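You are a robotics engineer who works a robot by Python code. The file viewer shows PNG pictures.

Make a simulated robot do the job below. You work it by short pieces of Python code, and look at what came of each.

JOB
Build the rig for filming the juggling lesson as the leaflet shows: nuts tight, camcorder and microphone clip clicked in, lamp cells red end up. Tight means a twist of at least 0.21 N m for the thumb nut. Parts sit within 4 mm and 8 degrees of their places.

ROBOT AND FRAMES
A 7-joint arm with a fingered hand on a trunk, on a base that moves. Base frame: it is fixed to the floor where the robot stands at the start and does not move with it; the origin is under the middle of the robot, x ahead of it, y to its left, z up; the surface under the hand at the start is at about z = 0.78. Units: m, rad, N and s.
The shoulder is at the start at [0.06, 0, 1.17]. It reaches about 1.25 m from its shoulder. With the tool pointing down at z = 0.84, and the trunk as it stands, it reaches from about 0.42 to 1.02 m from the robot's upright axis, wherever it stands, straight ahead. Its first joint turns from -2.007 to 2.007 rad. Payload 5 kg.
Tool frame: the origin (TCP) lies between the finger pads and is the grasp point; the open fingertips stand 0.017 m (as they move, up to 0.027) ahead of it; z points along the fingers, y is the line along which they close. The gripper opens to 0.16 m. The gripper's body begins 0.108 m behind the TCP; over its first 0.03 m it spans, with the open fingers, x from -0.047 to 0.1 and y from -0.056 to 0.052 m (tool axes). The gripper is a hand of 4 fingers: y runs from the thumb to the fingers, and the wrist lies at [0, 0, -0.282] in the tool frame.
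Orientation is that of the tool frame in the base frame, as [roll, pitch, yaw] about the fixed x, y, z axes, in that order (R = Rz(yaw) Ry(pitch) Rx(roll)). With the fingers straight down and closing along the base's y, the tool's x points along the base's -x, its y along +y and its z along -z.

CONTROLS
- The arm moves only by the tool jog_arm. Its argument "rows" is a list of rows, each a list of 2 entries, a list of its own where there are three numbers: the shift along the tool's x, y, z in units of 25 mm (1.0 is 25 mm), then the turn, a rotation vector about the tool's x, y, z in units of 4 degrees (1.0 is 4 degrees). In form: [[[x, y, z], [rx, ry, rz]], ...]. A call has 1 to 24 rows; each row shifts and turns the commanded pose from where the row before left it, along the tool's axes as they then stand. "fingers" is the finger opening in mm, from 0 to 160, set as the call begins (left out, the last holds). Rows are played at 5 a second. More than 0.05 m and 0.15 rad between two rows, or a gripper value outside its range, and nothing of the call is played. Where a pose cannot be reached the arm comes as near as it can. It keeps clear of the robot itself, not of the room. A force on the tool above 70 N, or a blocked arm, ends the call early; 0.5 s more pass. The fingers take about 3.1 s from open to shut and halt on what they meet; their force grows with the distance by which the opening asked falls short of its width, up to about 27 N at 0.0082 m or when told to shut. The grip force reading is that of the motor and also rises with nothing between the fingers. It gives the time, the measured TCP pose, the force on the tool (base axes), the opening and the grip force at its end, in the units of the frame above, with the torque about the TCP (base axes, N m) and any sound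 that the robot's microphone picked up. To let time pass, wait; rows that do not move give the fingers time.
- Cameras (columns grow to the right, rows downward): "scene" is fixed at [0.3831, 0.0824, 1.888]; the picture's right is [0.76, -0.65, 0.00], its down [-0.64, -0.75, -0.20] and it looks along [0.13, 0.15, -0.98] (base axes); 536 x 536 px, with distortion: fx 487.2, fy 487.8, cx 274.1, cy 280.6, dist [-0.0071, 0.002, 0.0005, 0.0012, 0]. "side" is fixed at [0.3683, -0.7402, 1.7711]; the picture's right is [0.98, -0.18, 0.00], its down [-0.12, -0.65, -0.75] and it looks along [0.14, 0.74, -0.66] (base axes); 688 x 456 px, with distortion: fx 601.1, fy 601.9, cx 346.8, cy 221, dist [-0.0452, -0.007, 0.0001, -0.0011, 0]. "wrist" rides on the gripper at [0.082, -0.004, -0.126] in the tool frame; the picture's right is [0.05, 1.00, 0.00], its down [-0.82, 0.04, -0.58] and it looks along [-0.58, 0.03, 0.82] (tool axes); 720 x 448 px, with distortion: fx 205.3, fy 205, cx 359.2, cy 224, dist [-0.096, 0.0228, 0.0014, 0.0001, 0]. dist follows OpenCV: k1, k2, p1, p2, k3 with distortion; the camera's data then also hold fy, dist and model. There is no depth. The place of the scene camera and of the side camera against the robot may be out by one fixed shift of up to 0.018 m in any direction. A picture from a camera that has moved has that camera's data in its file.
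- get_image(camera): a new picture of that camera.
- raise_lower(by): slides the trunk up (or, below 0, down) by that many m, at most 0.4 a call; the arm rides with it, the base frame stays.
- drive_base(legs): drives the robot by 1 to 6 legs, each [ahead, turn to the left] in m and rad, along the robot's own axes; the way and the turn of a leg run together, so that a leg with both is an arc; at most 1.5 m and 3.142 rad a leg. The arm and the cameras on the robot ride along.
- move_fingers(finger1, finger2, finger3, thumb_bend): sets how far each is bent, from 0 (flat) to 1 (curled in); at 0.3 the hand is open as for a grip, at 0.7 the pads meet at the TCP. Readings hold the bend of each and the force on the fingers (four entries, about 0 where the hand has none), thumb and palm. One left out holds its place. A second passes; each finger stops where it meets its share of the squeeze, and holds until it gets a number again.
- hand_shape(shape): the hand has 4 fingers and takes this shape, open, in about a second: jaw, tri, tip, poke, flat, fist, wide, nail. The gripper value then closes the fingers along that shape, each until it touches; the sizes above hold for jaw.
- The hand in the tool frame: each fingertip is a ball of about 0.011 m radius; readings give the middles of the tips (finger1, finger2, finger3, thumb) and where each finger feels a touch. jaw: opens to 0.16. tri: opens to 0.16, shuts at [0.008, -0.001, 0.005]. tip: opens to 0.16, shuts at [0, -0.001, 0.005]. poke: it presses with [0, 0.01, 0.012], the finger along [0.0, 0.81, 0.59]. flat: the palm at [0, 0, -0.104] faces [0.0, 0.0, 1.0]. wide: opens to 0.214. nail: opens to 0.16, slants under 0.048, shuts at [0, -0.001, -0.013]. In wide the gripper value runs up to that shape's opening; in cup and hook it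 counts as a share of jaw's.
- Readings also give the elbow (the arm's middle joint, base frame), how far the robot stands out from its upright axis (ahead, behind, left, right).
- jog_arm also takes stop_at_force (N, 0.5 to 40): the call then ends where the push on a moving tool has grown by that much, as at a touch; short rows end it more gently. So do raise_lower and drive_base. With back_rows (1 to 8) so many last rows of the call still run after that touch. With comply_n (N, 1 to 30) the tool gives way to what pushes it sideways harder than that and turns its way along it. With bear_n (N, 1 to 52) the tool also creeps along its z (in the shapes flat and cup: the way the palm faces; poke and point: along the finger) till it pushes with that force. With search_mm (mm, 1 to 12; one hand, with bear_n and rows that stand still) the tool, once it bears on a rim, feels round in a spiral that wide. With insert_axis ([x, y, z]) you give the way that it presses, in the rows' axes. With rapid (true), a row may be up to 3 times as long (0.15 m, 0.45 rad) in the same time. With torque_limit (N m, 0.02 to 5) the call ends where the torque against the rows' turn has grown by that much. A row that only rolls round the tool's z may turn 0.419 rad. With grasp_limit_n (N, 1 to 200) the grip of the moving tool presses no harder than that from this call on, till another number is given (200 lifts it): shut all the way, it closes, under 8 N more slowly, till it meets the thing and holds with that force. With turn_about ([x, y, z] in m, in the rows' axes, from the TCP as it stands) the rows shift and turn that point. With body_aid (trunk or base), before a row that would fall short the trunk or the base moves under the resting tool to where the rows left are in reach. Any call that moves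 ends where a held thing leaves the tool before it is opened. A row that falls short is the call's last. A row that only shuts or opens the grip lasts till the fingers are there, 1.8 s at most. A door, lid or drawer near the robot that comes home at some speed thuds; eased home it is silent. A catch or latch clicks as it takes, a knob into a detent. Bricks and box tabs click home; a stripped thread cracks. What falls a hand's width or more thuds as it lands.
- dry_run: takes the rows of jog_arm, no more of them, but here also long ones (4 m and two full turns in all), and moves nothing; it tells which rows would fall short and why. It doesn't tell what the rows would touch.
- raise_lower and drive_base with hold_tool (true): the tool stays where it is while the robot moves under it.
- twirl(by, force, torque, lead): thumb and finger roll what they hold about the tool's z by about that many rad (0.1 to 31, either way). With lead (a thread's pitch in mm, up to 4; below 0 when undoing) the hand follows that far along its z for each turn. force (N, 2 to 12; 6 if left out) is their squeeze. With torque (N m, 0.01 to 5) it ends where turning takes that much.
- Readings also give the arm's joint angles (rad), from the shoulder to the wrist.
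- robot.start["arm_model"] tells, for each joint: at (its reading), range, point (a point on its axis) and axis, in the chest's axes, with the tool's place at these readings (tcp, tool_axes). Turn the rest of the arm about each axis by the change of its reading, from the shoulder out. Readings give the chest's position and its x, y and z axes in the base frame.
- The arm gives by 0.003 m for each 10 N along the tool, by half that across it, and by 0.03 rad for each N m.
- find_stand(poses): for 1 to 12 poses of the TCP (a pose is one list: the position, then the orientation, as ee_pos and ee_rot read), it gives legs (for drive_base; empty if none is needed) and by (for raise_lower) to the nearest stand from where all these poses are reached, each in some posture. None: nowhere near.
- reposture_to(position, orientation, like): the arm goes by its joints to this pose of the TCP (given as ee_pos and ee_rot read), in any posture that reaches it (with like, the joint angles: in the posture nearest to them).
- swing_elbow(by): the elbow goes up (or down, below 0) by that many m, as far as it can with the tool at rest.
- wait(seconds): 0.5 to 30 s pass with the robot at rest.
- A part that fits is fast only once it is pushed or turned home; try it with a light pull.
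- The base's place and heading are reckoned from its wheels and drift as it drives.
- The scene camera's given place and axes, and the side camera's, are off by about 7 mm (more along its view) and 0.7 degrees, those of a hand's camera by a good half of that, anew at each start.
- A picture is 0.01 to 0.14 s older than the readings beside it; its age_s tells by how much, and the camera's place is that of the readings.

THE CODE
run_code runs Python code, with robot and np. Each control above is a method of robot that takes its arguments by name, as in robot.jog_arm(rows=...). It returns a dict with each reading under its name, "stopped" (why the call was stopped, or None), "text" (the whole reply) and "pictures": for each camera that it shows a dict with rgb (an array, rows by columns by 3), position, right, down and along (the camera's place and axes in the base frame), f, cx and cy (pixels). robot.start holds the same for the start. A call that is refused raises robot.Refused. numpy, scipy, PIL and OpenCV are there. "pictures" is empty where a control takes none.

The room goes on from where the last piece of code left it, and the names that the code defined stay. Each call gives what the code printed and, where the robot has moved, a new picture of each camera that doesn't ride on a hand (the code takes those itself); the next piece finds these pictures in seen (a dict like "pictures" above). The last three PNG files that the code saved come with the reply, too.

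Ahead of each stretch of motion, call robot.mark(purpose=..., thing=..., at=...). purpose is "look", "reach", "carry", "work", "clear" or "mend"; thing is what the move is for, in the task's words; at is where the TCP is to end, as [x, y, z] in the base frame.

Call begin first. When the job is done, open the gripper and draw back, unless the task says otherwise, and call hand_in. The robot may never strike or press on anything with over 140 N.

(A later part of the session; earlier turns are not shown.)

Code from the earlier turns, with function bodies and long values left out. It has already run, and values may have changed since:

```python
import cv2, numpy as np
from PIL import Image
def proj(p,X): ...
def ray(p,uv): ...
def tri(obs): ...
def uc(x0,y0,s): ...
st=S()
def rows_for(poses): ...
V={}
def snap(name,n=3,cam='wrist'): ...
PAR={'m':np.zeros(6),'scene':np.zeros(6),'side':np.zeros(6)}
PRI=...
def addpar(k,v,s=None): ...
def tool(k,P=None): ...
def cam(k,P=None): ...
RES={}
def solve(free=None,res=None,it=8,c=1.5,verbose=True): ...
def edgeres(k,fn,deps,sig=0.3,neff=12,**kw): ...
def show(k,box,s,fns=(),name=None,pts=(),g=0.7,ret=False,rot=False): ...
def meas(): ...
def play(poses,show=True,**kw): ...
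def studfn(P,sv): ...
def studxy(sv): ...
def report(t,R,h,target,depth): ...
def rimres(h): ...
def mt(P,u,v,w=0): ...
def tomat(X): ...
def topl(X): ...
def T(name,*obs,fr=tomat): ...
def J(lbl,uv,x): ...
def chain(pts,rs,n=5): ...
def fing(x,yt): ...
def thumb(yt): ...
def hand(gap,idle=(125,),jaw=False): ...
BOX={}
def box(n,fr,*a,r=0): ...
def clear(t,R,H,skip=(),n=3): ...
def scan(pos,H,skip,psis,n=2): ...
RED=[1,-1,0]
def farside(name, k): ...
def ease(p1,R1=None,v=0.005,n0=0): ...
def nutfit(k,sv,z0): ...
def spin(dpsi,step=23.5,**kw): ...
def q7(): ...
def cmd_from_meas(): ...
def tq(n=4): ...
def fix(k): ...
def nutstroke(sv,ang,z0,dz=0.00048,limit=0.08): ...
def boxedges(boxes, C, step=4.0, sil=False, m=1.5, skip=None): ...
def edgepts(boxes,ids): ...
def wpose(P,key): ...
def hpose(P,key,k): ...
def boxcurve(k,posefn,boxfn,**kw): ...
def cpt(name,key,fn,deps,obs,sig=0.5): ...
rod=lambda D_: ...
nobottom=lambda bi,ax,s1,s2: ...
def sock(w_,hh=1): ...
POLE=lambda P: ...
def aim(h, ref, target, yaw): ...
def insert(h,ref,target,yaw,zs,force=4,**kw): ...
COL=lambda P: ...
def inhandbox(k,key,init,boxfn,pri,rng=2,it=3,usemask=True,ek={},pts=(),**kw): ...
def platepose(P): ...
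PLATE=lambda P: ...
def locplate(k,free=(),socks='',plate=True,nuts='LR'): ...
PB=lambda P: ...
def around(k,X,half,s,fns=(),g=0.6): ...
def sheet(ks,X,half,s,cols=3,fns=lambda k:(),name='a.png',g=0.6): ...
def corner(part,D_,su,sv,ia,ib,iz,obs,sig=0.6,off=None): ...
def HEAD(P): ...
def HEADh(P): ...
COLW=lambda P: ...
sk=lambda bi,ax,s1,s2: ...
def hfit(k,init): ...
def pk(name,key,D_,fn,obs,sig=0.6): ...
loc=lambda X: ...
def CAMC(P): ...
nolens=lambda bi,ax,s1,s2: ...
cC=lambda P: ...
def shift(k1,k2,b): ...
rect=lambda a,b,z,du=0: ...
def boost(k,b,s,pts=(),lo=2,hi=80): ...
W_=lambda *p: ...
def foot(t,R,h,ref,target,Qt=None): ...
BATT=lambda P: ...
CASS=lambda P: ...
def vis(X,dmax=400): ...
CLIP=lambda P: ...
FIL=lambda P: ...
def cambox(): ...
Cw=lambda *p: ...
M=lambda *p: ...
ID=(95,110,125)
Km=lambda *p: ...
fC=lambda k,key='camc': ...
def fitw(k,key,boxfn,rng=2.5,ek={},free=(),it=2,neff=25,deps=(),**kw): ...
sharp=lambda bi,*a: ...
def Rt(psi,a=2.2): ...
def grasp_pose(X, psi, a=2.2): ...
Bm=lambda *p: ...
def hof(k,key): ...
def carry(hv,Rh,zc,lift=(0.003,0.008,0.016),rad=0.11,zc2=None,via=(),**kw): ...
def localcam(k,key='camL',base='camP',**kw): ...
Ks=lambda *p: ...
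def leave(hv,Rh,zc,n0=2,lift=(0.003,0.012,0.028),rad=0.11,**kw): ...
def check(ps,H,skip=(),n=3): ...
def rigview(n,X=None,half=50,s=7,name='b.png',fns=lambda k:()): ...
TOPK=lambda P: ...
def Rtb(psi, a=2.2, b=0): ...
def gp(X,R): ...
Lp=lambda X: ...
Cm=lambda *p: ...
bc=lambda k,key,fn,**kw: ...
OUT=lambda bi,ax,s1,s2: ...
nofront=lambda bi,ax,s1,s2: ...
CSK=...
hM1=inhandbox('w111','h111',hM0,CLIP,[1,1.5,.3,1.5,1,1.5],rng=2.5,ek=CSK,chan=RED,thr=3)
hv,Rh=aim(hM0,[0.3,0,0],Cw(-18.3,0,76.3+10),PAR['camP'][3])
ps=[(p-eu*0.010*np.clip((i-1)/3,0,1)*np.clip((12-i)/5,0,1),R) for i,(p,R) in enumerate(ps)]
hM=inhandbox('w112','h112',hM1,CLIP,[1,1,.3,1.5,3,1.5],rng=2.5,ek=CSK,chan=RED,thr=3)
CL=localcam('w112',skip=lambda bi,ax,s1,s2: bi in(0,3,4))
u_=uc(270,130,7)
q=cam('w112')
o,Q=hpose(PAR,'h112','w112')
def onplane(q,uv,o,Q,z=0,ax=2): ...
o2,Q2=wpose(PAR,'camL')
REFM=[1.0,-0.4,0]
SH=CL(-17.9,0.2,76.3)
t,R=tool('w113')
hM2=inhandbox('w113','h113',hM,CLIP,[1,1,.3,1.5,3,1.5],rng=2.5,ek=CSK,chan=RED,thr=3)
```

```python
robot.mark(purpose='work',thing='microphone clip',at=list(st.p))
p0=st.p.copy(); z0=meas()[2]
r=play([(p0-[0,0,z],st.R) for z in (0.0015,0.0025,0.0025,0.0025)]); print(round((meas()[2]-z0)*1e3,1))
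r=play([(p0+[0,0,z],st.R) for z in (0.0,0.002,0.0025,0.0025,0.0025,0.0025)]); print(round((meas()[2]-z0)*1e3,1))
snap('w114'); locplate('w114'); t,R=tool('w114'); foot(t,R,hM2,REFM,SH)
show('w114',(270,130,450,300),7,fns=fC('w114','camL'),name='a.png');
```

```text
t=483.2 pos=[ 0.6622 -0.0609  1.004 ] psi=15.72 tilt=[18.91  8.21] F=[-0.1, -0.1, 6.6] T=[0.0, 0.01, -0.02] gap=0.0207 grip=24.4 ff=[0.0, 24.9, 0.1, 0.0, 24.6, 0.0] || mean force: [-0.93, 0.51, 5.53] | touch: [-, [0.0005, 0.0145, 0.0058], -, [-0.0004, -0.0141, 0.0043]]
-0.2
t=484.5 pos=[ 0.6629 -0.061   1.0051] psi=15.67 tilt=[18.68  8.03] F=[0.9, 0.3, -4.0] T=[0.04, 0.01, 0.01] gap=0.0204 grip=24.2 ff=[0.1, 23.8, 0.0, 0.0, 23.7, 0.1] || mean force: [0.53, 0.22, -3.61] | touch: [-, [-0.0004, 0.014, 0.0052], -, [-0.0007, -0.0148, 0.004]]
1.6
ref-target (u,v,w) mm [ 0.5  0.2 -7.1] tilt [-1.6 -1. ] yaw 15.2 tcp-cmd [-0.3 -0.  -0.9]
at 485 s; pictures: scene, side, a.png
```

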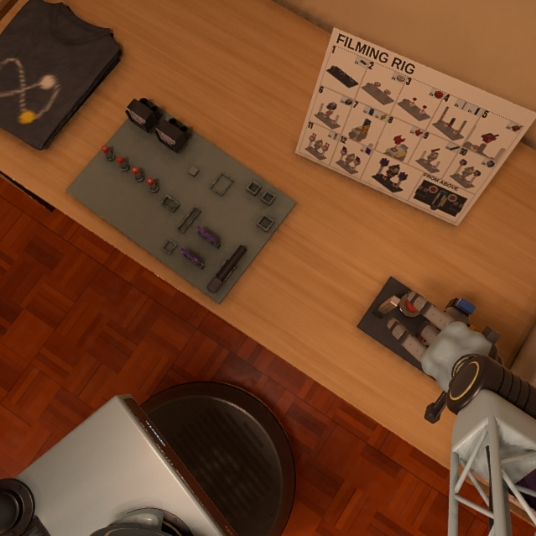

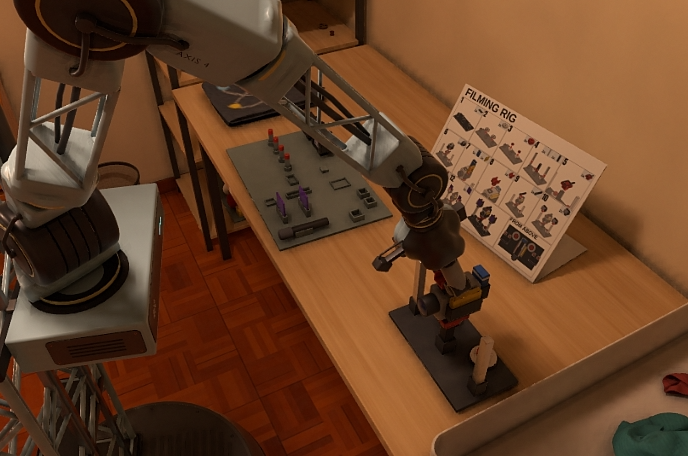

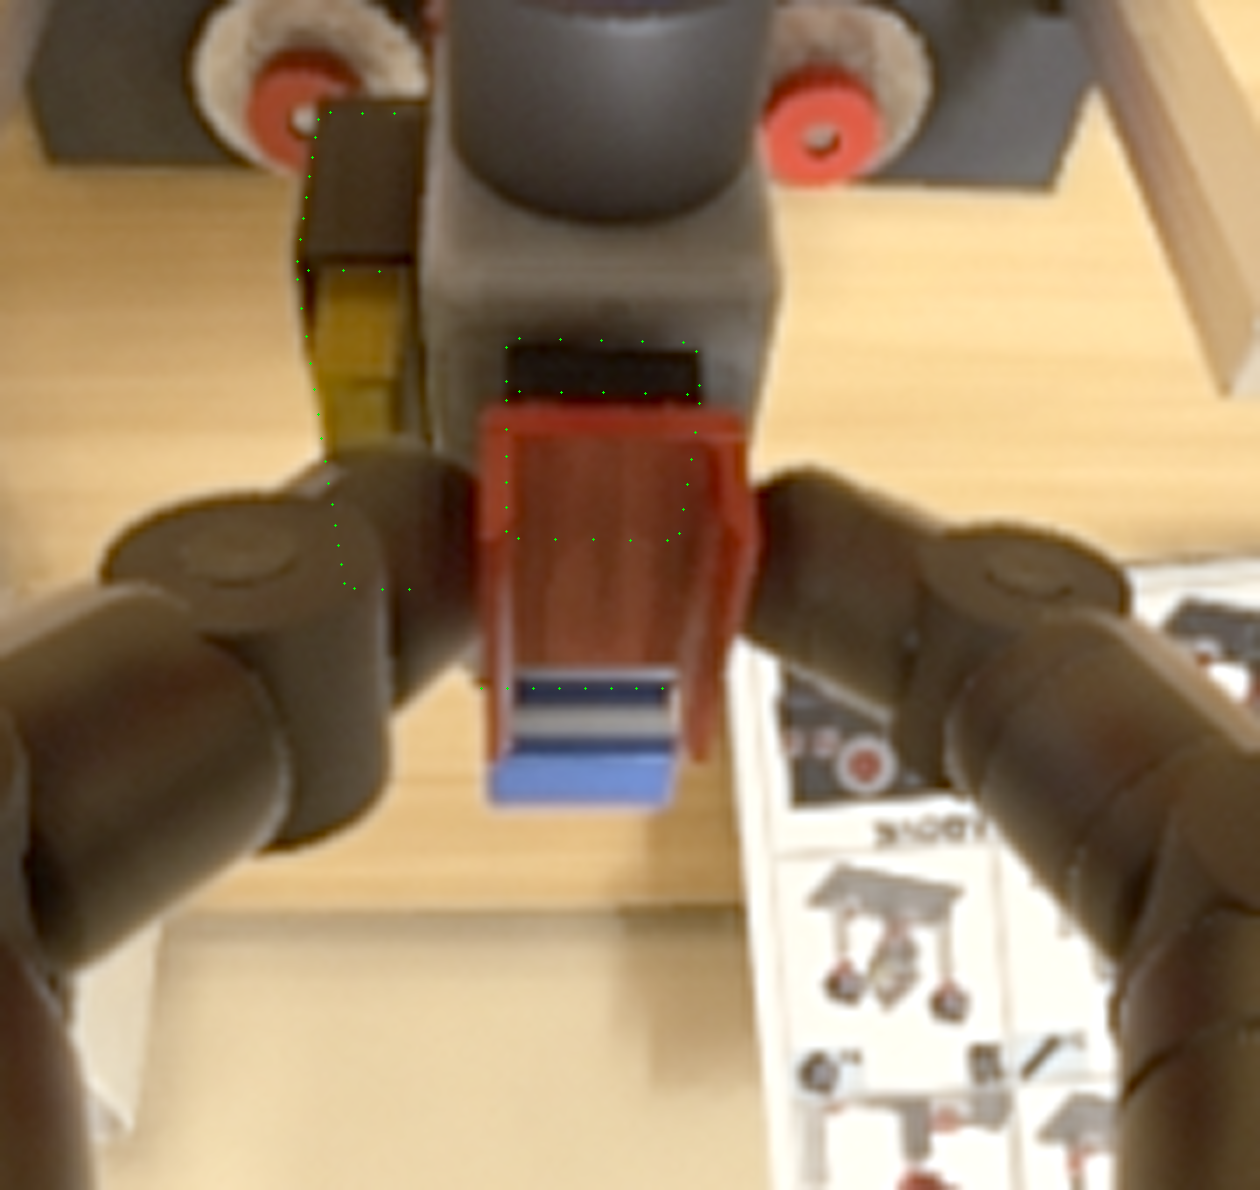

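```python
XMi=mt(PAR,-75,-198,15)*1e-3
UMi=sheet(['w77','w80','w102','w108'],XMi,95,3.5,cols=2,g=0.55,name='a.png')
for k in V:
    if k[0]=='w' and int(''.join(c for c in k if c.isdigit()))>=90 and 'v_'+k in PAR: print(k,proj(cam(k),XMi).round(0),end='; ')
```

```text
w90 [213. -27.]; w91 [ -29. -285.]; w92 [ -24. -278.]; w93 [715.  86.]; w94 [770.  73.]; w95 [777.  65.]; w96 [658.  73.]; w97 [125. 125.]; w98 [ 95. 133.]; w99 [ 95. 133.]; w100 [662.  37.]; w101 [760.   5.]; w102 [190. 127.]; w103 [163. 129.]; w104 [163. 130.]; w105 [632.  78.]; w106 [671.  80.]; w107 [657.  82.]; w108 [224. 206.]; w109 [209. 225.]; w110 [209. 225.]; w111 [210. 225.]; w112 [778.   0.]; w113 [784.   8.]; w114 [781.   8.];
at 485 s; pictures: a.png
```

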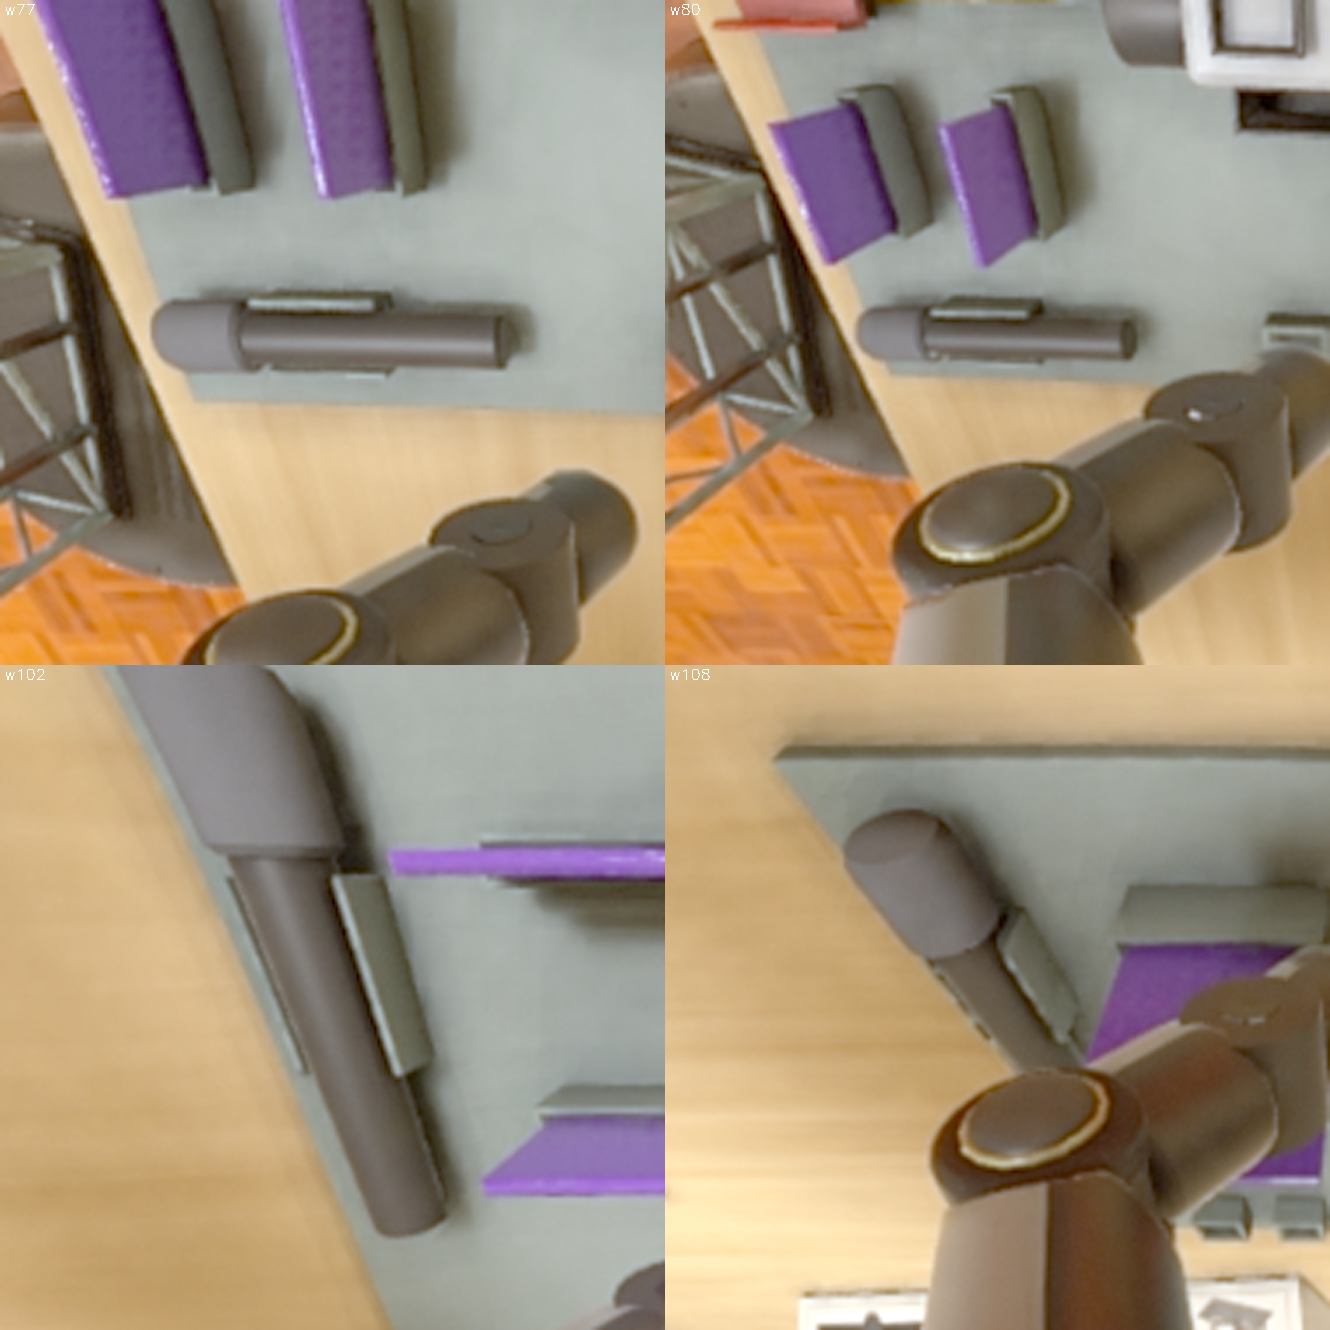

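```python
U=UMi
T('cradle F',*[(k,U[k](*xy)) for k,xy in {'w77':(247,304),'w80':(930,314),'w102':(338,876)}.items()])
T('cradle B',*[(k,U[k](*xy)) for k,xy in {'w77':(377,305),'w80':(1029,316),'w102':(401,1075)}.items()])
def cylcurve(k,posefn,cylfn,ax=0,step=4.,ends=True,skip=lambda ci,kind,x:False):
    # cylfn(P)-> list of (a,b,r) along part axis ax; outline only
    a1,a2=[(1,2),(2,0),(0,1)][ax]; o,Q=posefn(PAR); C=(cam(k)['position']-o)@Q*1e3; cy=cylfn(PAR); ids=[]
    def hidden(X,ci):
        for cj,(a,b,r) in enumerate(cy):
            if cj==ci: continue
            Y=X+(C-X)*np.linspace(0.002,0.4,200)[:,None]; Y2=X-(C-X)*np.linspace(0.0,0.0,1)[:,None]
            if np.any((Y[:,ax]>a-.5)&(Y[:,ax]<b+.5)&(np.hypot(Y[:,a1],Y[:,a2])<r+.5)): return True
        return False
    def pt(P,ci,kind,t,C):
        a,b,r=cylfn(P)[ci]; X=np.zeros(3); Tn=np.zeros(3)
        if kind in(1,-1):
            th=np.arctan2(C[a2],C[a1])+kind*np.arccos(r/np.hypot(C[a1],C[a2])); X[ax]=a+t*(b-a); Tn[ax]=1
        else: th=t; X[ax]=a if kind=='a' else b; Tn[a1],Tn[a2]=-np.sin(th),np.cos(th)
        X[a1],X[a2]=r*np.cos(th),r*np.sin(th); return X,Tn
    for ci,(a,b,r) in enumerate(cy):
        L=b-a; cand=[(s,t) for s in(1,-1) for t in np.linspace(2/L,1-2/L,max(2,int(L/step)))]
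        if ends:
            th0=np.arctan2(C[a2],C[a1]); dl=np.arccos(min(1,r/np.hypot(C[a1],C[a2])))
            for kind,facing in(('a',C[ax]<a),('b',C[ax]>b)):
                cand+=[(kind,th0+x) for x in (np.linspace(dl+.15,2*np.pi-dl-.15,9) if facing else np.linspace(-dl+.15,dl-.15,9))]
        for kind,t in cand:
            X,_=pt(PAR,ci,kind,t,C)
            if not skip(ci,kind,X) and not hidden(X,ci): ids.append((ci,kind,t))
    def fn(P):
        o,Q=posefn(P); C=(cam(k,P)['position']-o)@Q*1e3; Z=[pt(P,*i,C) for i in ids]
        return o+np.array([z[0] for z in Z])@Q.T*1e-3,np.array([z[1] for z in Z])@Q.T
    return fn
addpar('mic',[*mt(PAR,-81,-197,13),13.7,0,0],[0.01*20,10,10,3,0.5,0.5]); PRI['mic'][1][0]=10
addpar('micD',[-25,66,9.5,-57,13],[5,5,2,5,2])
MIC=lambda P:(lambda j,b,r,f,R_:[(j,b,r),(f,j,R_)])(*P['micD'])
mc=lambda k,**kw:cylcurve(k,lambda P:wpose(P,'mic'),MIC,**kw)
sheet(['w77','w80','w102','w108'],XMi,95,3.5,cols=2,g=0.55,name='a.png',fns=lambda k:[mc(k)]);
```

```text
cradle F [-102.6 -185.5   18.7] res 1.6
cradle B [ -57.4 -186.2   16.9] res 0.5
at 485 s; pictures: a.png
```

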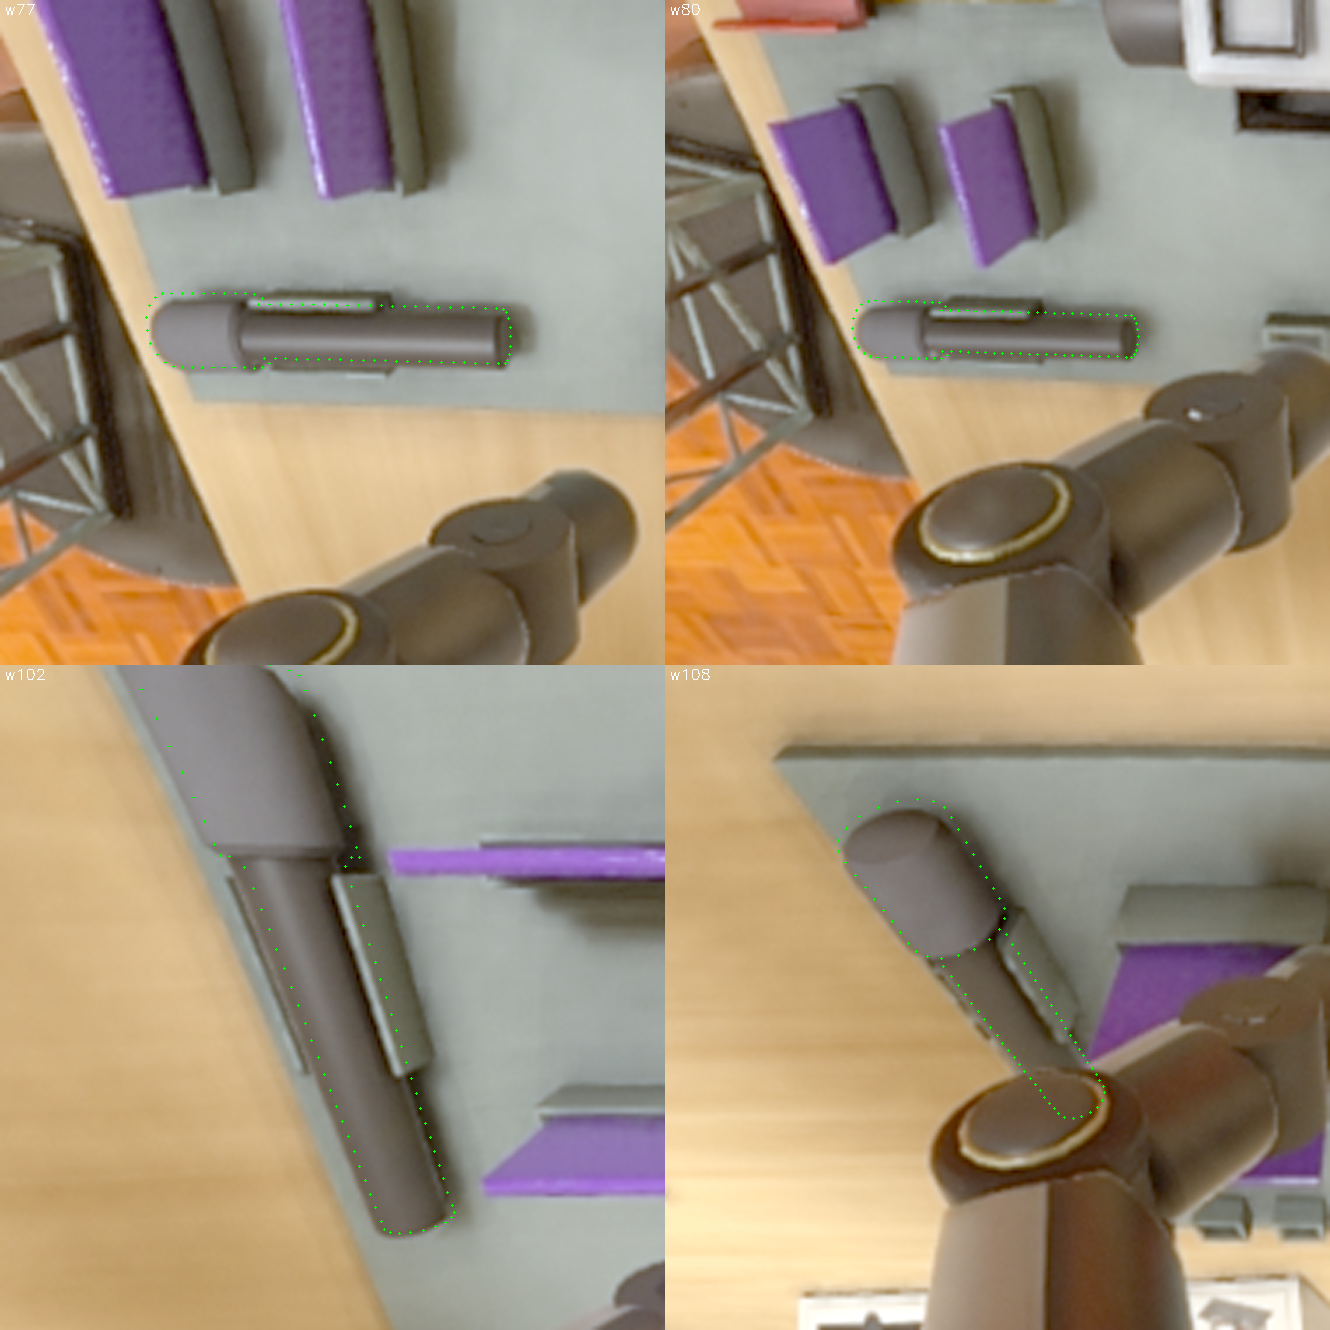

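```python
addpar('mic',[*mt(PAR,-80,-198.5,13.5),13.7,0,0],[3,3,5,3,0.3,0.3])
RES['mic_u']=(['mic'],lambda P:(np.array([(tomat(P['mic'][:3]*1e-3)[0]+80)/0.05]),np.ones(1)))
addpar('micD',[-26,67,9.5,-56,12.5],[5,5,2,5,2])
msk=lambda ci,kind,X:(ci==0 and X[0]<30)
for it in range(3):
    for k in ['w77','w80','w74','w73','w102','w103','w108','w109']:
        RES['e_mic_'+k]=edgeres(k,mc(k,skip=msk),['mic','micD'],rng=3 if it==0 else 2,neff=15,thr=3,chan=[0.5,-1,0.5] if 0 else None)
    solve(free=['mic','micD'])
print(PAR['mic'],tomat(PAR['mic'][:3]*1e-3),PAR['micD'],solve.sd)
sheet(['w77','w80','w102','w108'],XMi,95,3.5,cols=2,g=0.55,name='a.png',fns=lambda k:[mc(k)])
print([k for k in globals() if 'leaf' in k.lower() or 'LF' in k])
show('w100',(370,225,450,290),14,name='b.png',g=0.9); show('w96',(360,240,470,300),12,name='c.png',g=0.9);
```

```text
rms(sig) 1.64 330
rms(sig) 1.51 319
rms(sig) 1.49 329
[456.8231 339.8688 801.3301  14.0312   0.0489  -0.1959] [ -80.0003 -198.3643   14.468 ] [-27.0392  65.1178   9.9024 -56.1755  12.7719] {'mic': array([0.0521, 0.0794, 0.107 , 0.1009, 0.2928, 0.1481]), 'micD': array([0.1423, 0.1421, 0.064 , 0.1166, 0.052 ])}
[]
at 485 s; pictures: a.png, b.png, c.png
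```

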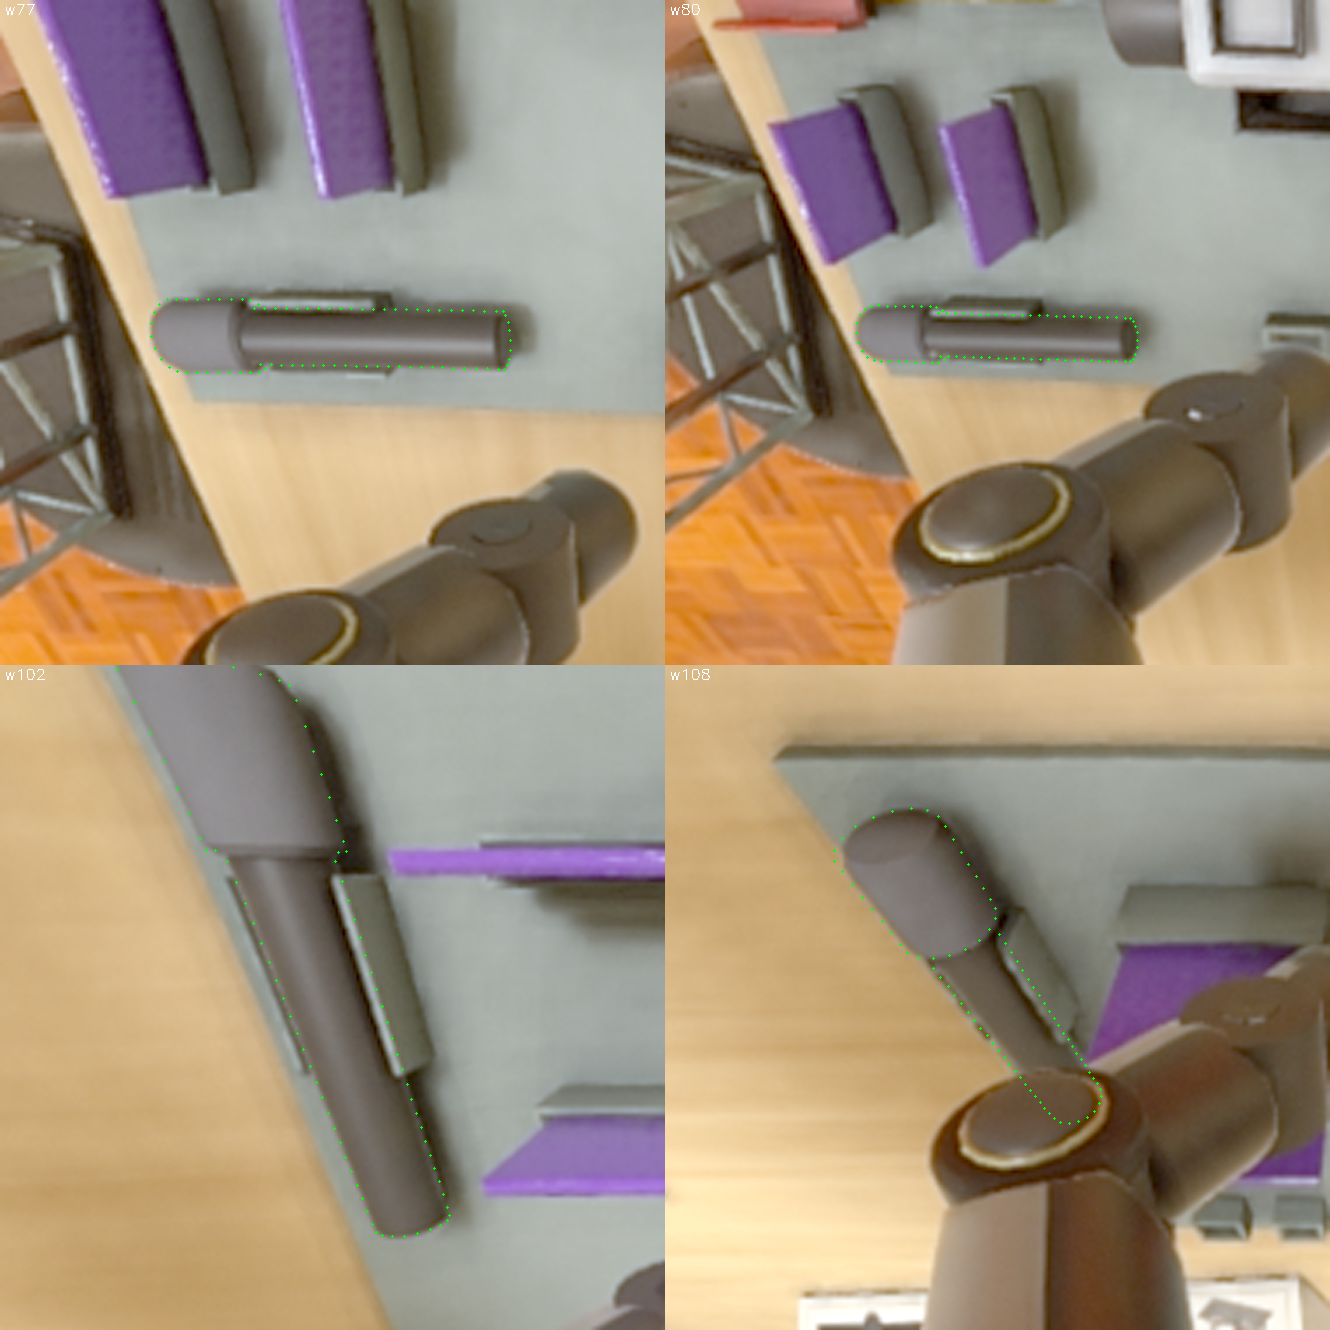

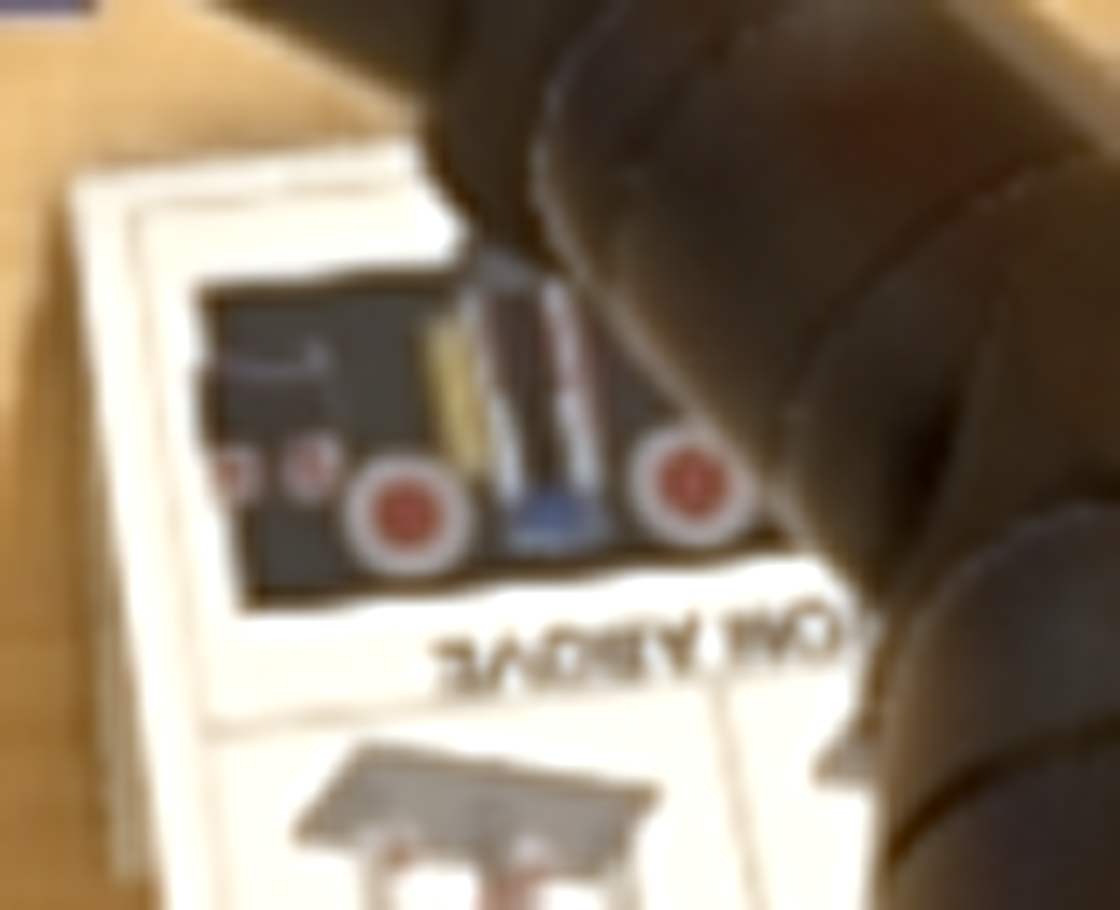

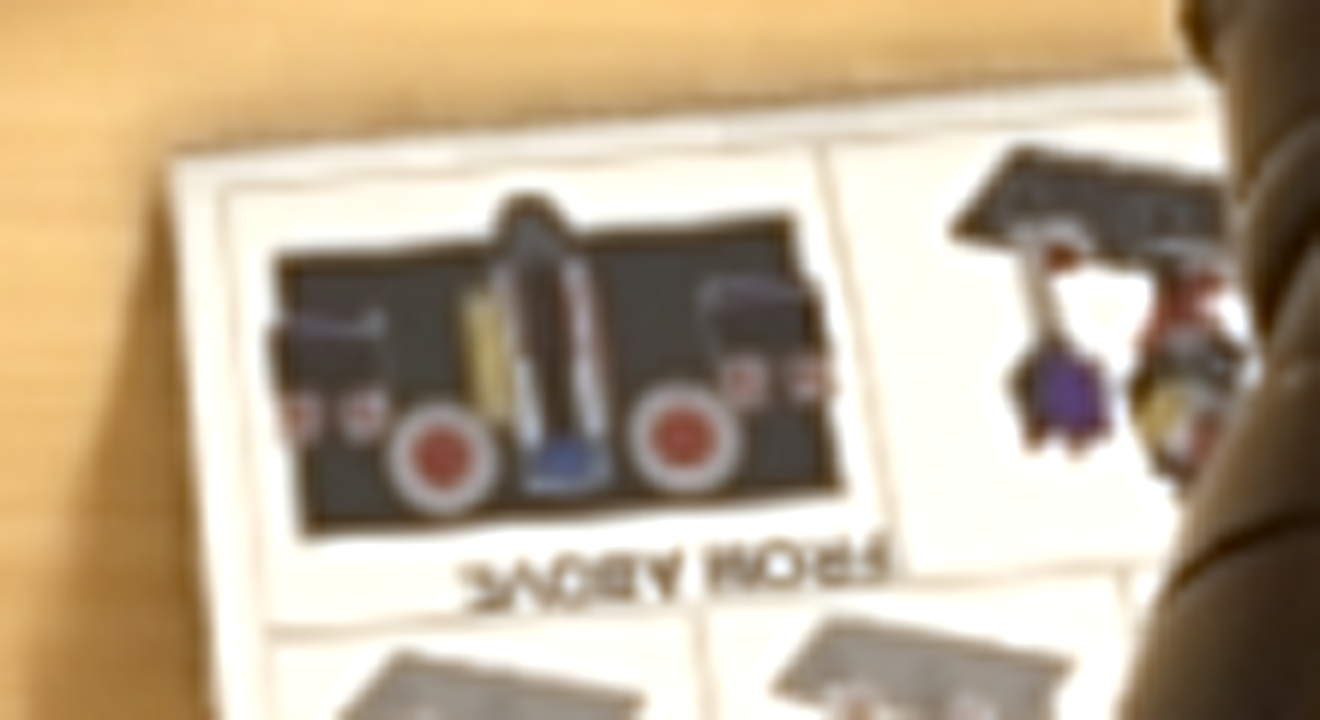

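```python
u_=uc(360,240,12)
cw={'FR':u_(272,254),'FL':u_(795,211),'BL':u_(843,494),'BR':u_(303,540)}
show('sc93',(400,170,480,235),14,name='a.png',g=0.9); show('sd93',(485,215,560,280),14,name='b.png',g=0.9);
```

```text
at 485 s; pictures: a.png, b.png
```

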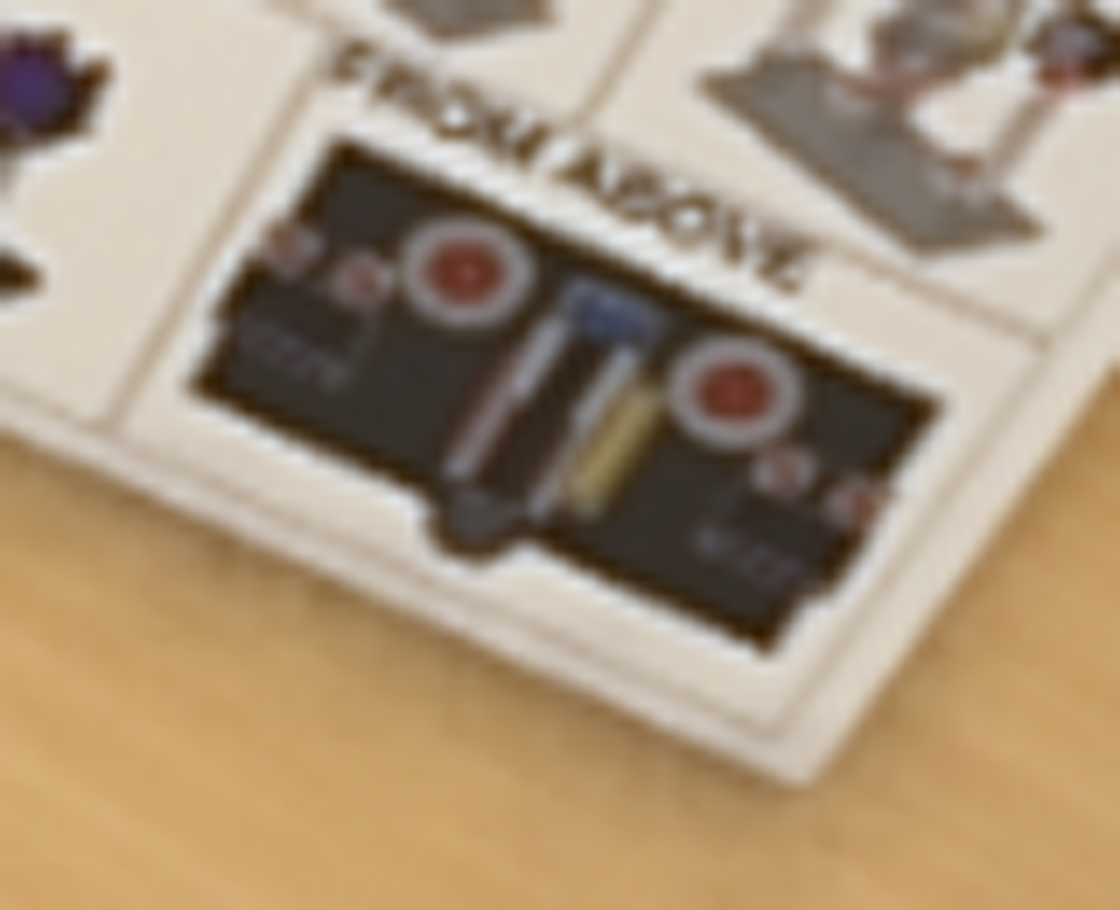

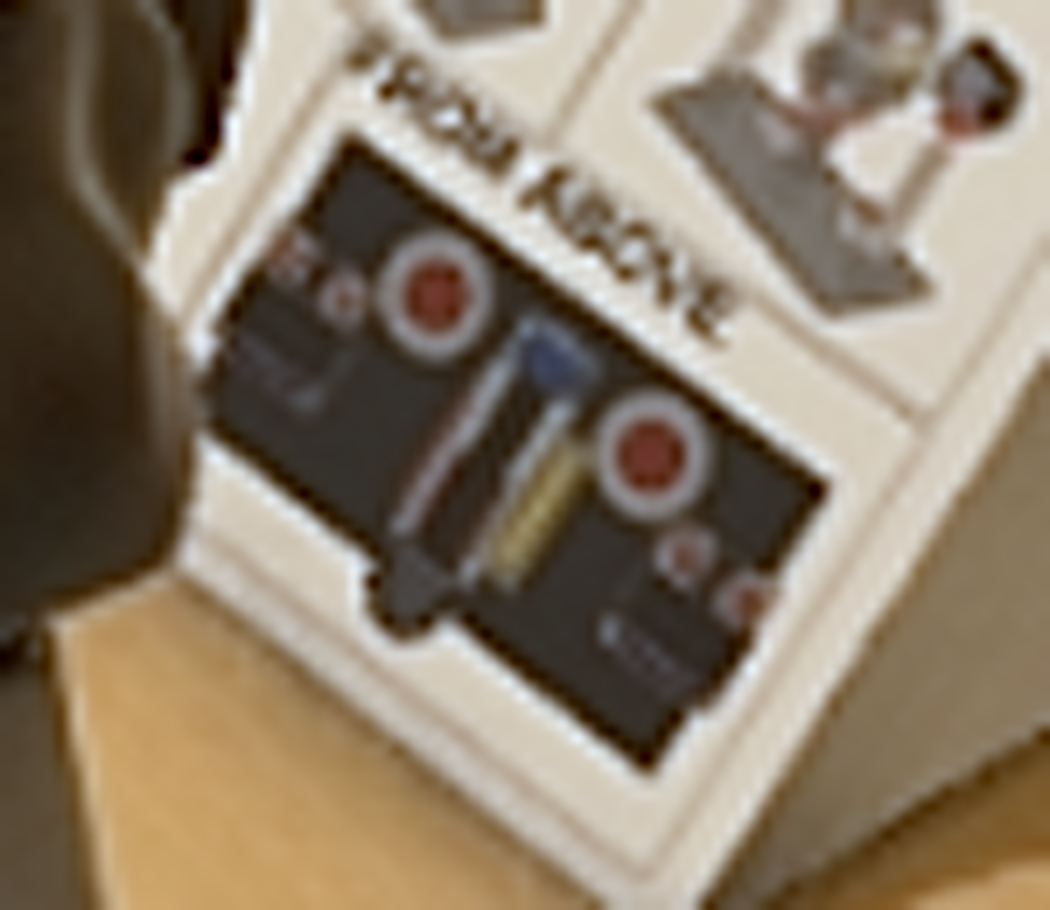

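```python
a_=uc(400,170,14); b_=uc(485,215,14)
cs={'BL':a_(335,133),'BR':a_(948,403),'FR':a_(767,658),'FL':a_(184,388)}; cd={'BL':b_(350,128),'BR':b_(833,488),'FR':b_(652,777)}
X3={n:tri([(cam('w96'),cw[n]),(cam('sc93'),cs[n])]+([(cam('sd93'),cd[n])] if n in cd else []))[0] for n in cs}
uv4={'FR':(-70,-130),'FL':(-70,130),'BL':(70,130),'BR':(70,-130)}
A_=np.array([[*uv4[n],1] for n in X3]); Bm_=np.linalg.lstsq(A_,np.array([X3[n] for n in X3]),rcond=None)[0]; print(np.linalg.norm(Bm_[:2],axis=1)*1e3)
S=3; gu,gv=np.meshgrid(np.arange(90,-110,-1/S),np.arange(150,-150,-1/S),indexing='ij'); G3=np.c_[gu.ravel(),gv.ravel(),np.ones(gu.size)]@Bm_
def rect_(k):
    uv=proj(cam(k),G3).reshape(*gu.shape,2).astype(np.float32); return cv2.remap(V[k]['rgb'].astype(np.float32),uv[...,0],uv[...,1],cv2.INTER_LANCZOS4)
ref=rect_('sc93'); g_=lambda im:cv2.GaussianBlur(np.minimum(im.mean(2)/np.percentile(im.mean(2),85),1),(0,0),3)
good=[]
for k in V:
    if k[0]=='w' and 'v_'+k not in PAR: continue
    if k[0]=='s' and k not in('sc93','sd93','sc0','sd0'): continue
    try:
        c=proj(cam(k),Bm_[2])
        if not(20<c[0]<V[k]['rgb'].shape[1]-20 and 20<c[1]<V[k]['rgb'].shape[0]-20): continue
        im=rect_(k); W=np.eye(2,3,dtype=np.float32); cc,W=cv2.findTransformECC(g_(ref),g_(im),W,cv2.MOTION_AFFINE,(3,60,1e-5),None,5)
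        res_=np.linalg.norm(proj(cam(k),Bm_[2]+Bm_[0]*70)-proj(cam(k),Bm_[2]-Bm_[0]*70))
        if cc>0.96: good.append((k,round(cc,3),round(res_),cv2.warpAffine(im,W,im.shape[1::-1],flags=cv2.INTER_LINEAR|cv2.WARP_INVERSE_MAP)))
    except cv2.error: pass
print([g[:3] for g in good])
av=sum(g[3]/np.percentile(g[3],85,axis=(0,1))*g[2]**2 for g in good)/sum(g[2]**2 for g in good)
av=av+1.0*(av-cv2.GaussianBlur(av,(0,0),7))
o=(np.clip(av,0,1)**0.6*255).astype(np.uint8).copy()
for u in (70,51.7,35.7,-7,-29,-51,-56,-70,-85): y=int((90-u)*S); cv2.line(o,(330,y),(380,y),(0,255,0),1); cv2.line(o,(560,y),(600,y),(0,255,0),1); cv2.putText(o,str(u),(290,y+3),0,0.4,(0,255,0))
Image.fromarray(cv2.resize(o,None,fx=1.5,fy=1.5)).save('a.png')
```

```text
[0.3984 0.3999]
[('sc0', 1.0, 22), ('sd0', 0.992, 24), ('w81', 0.99, 55), ('w82', 0.988, 55), ('w83', 0.978, 70), ('w90', 0.994, 33), ('w91', 0.989, 53), ('w92', 0.99, 54), ('sc93', 1.0, 22), ('w96', 0.996, 24), ('w97', 0.994, 42), ('w98', 0.976, 51), ('w99', 0.978, 51), ('w102', 0.981, 38), ('w103', 0.973, 47), ('w104', 0.973, 47), ('w111', 0.989, 22)]
at 485 s; pictures: a.png
```

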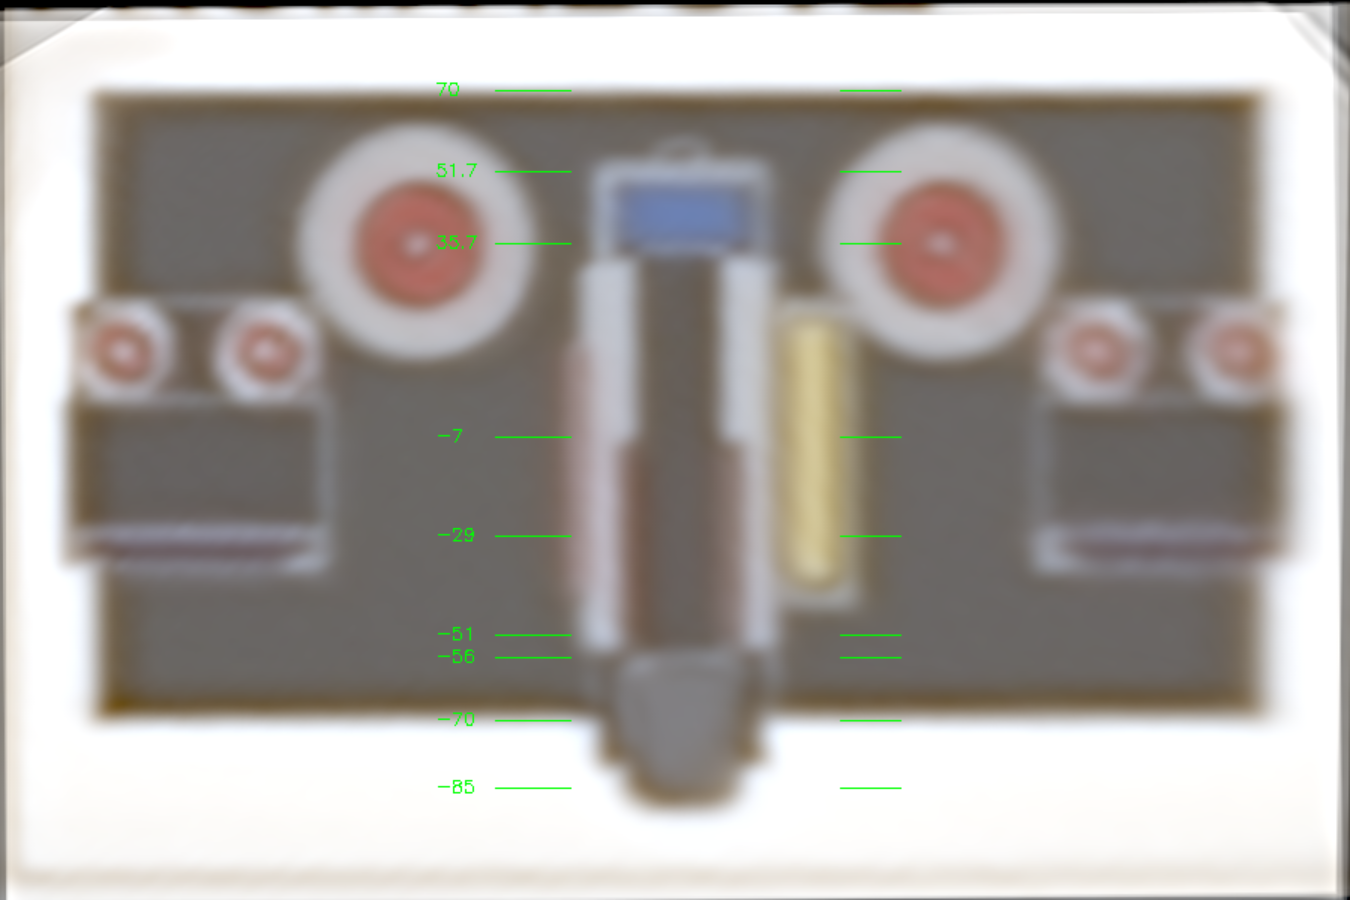

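```python
print(PAR['mat'],PAR['zt'],PAR['zf'])
BOX.pop('clip'); BOX.pop('mic')
box('matS','mat',-160,160,-220,220,-20,0); box('table','mat',-200,400,-600,400,-30,-3.5)
box('cradle','mat',-102.6,-57.4,-212,-184.7,0,18); box('michead','mat',-126,-117,-198.4,-198.4,14.5,14.5,r=12.8)
Mi=lambda *p:(lambda o,Q:o+Q@np.array(p)*1e-3)(*wpose(PAR,'mic'))
out=[]
for psi in (14,194):
  for du in (33,36,39,42,46,50,-36,-40,-44):
    for a in (-4,0,2,5,8,11):
      for b in (-30,-25,-20,-15,-10,0,10,15,20,25,30):
        R=Rtb(psi,a,b); t=gp(Mi(du,0,0.8),R); g=27 if du>0 else 32
        c=clear(t,R,hand(g,ID),('michead',) if du<0 else (),40)
        cf=[x for x in c if x[1] not in('matS','table','cradle')][0]; cm=[x for x in c if x[1] in('matS','table')][0]; cr=[x for x in c if x[1]=='cradle'][0]
        out.append((round(min(cf[0],cm[0]*2+2,cr[0]*2+1),1),psi,du,a,b,cf,cm,cr))
for psi in (14,194):
  for du in (33,36,39,42,46,50,-36,-40,-44):
    o=max([x for x in out if x[1]==psi and x[2]==du],key=lambda x:x[0]); print(o[:5],[(float(x[0]),x[1],x[2]) for x in o[5:]])
```

```text
[487.4589 551.5523 786.862   13.7293 299.6996 459.6839] [781.] [-0.2632]
(np.float64(1.4), 14, 33, 11, -20) [(2.1, 'filtA', 'f2'), (-0.3, 'matS', 'th'), (2.1, 'cradle', 'th')]
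(np.float64(1.4), 14, 36, 11, -15) [(2.2, 'filtA', 'f2'), (-0.3, 'matS', 'th'), (4.4, 'cradle', 'th')]
(np.float64(1.4), 14, 39, 8, -15) [(1.4, 'filtA', 'f1'), (0.7, 'matS', 'th'), (7.1, 'cradle', 'th')]
(np.float64(2.4), 14, 42, 8, -10) [(2.4, 'filtA', 'f1'), (0.6, 'matS', 'th'), (9.8, 'cradle', 'th')]
(np.float64(1.1), 14, 46, 11, 0) [(1.1, 'filtA', 'f2'), (-0.4, 'matS', 'th'), (13.6, 'cradle', 'th')]
(np.float64(2.0), 14, 50, 8, 0) [(2.0, 'filtA', 'f1'), (0.5, 'matS', 'th'), (17.4, 'cradle', 'th')]
(np.float64(0.4), 14, -36, 11, 0) [(0.5, 'filtB', 'f2'), (-0.8, 'table', 'th'), (6.9, 'cradle', 'th')]
(np.float64(1.5), 14, -40, 8, 0) [(1.5, 'filtB', 'f3'), (0.6, 'table', 'th'), (10.0, 'cradle', 'th')]
(np.float64(0.1), 14, -44, 11, -10) [(0.1, 'filtB', 'f2'), (-0.6, 'table', 'th'), (13.7, 'cradle', 'th')]
(np.float64(0.4), 194, 33, 8, -30) [(0.4, 'filtA', 'th'), (-0.3, 'matS', 'th'), (3.7, 'cradle', 'f2')]
(np.float64(-0.8), 194, 36, 5, 30) [(0.5, 'filtA', 'th'), (-1.4, 'table', 'f1'), (4.9, 'cradle', 'th')]
(np.float64(1.4), 194, 39, 8, 30) [(1.9, 'filtA', 'th'), (-0.3, 'matS', 'th'), (6.6, 'cradle', 'th')]
(np.float64(2.6), 194, 42, 5, 25) [(4.0, 'filtA', 'th'), (0.3, 'matS', 'th'), (9.8, 'cradle', 'th')]
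(np.float64(3.6), 194, 46, 2, 15) [(4.1, 'filtA', 'th'), (0.8, 'table', 'f1'), (13.8, 'cradle', 'th')]
(np.float64(3.6), 194, 50, 2, 15) [(8.0, 'filtA', 'th'), (0.8, 'table', 'f1'), (17.4, 'cradle', 'th')]
(np.float64(3.0), 194, -36, 2, -15) [(4.1, 'filtB', 'th'), (0.5, 'matS', 'th'), (7.0, 'cradle', 'th')]
(np.float64(3.0), 194, -40, 2, -15) [(8.0, 'filtB', 'th'), (0.5, 'matS', 'th'), (10.0, 'cradle', 'th')]
(np.float64(3.0), 194, -44, 2, -15) [(10.8, 'filtBh', 'th'), (0.5, 'matS', 'th'), (13.2, 'cradle', 'th')]
at 485 s; pictures: none, as the robot has not moved
```

```python
box('matS','mat',-150,150,-230,230,-20,0); box('table','mat',-200,400,-600,400,-30,-5.8)
c=topl(PAR['camP'][:3]*1e-3); box('clipP','pl',c[0]-40,c[0]+4,c[1]-13.6,c[1]+13.6,c[2]+87,c[2]+105)
Rg=Rtb(PAR['mic'][3]-90,0.8,0); tg=gp(Mi(3.8,0,2.2),Rg); print(tomat(tg),clear(tg,Rg,hand(136,ID),('michead',),5))
hv=tg+[0,0,0.032]
robot.mark(purpose='clear',thing='microphone clip',at=list(p0))
r=play([(p0+[0,0,0.001],st.R),(p0+[0,0,0.0003],st.R)])
cmd=st.p.copy(); st.p=tool('w114')[0]-[0,0,0.001]; st.R=tool('w114')[1]
ps=leave(hv,Rg,1.045,n0=2,lift=(0.003,0.012,0.026),zc2=0.97,turn=(0.05,0.8)); check(ps[5:],hand(136,ID),n=6); check(ps[:6],hand(45,ID),n=4)
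print(robot.dry_run(rows=rows_for(ps))['text'])
```

```text
[ -75.578  -198.341    21.6907] [(np.float64(3.8), 'matS', 'f2'), (np.float64(7.3), 'table', 'th'), (np.float64(32.8), 'filtA', 'f1'), (np.float64(38.3), 'cradle', 'th'), (np.float64(44.4), 'filtAh', 'f1')]
t=485.1 pos=[ 0.6634 -0.061   1.0046] psi=15.67 tilt=[18.78  8.06] F=[0.5, 0.7, -0.3] T=[0.05, 0.0, 0.02] gap=0.0204 grip=24.2 ff=[0.1, 24.2, 0.0, 0.1, 23.9, 0.0] || touch: [-, [0.0003, 0.0142, 0.0059], -, [0.0002, -0.0143, 0.0043]]
rows 23
[(10.1, 'clipP', 'th', 2), (21.8, 'michead', 'th', 17), (71.4, 'filtA', 'f1', 14), (95.6, 'lensP', 'th', 5), (110.7, 'poleL', 'th', 6), (185.7, 'table', 'th', 10)]
[(8.3, 'clipP', 'f2', 1)]
every row is in reach
fingertips at the last pose, as now bent (base frame): [[0.547, 0.394, 0.839], [0.482, 0.347, 0.836], [0.561, 0.336, 0.839], [0.439, 0.336, 0.838]]
at 485 s; pictures: scene, side
```

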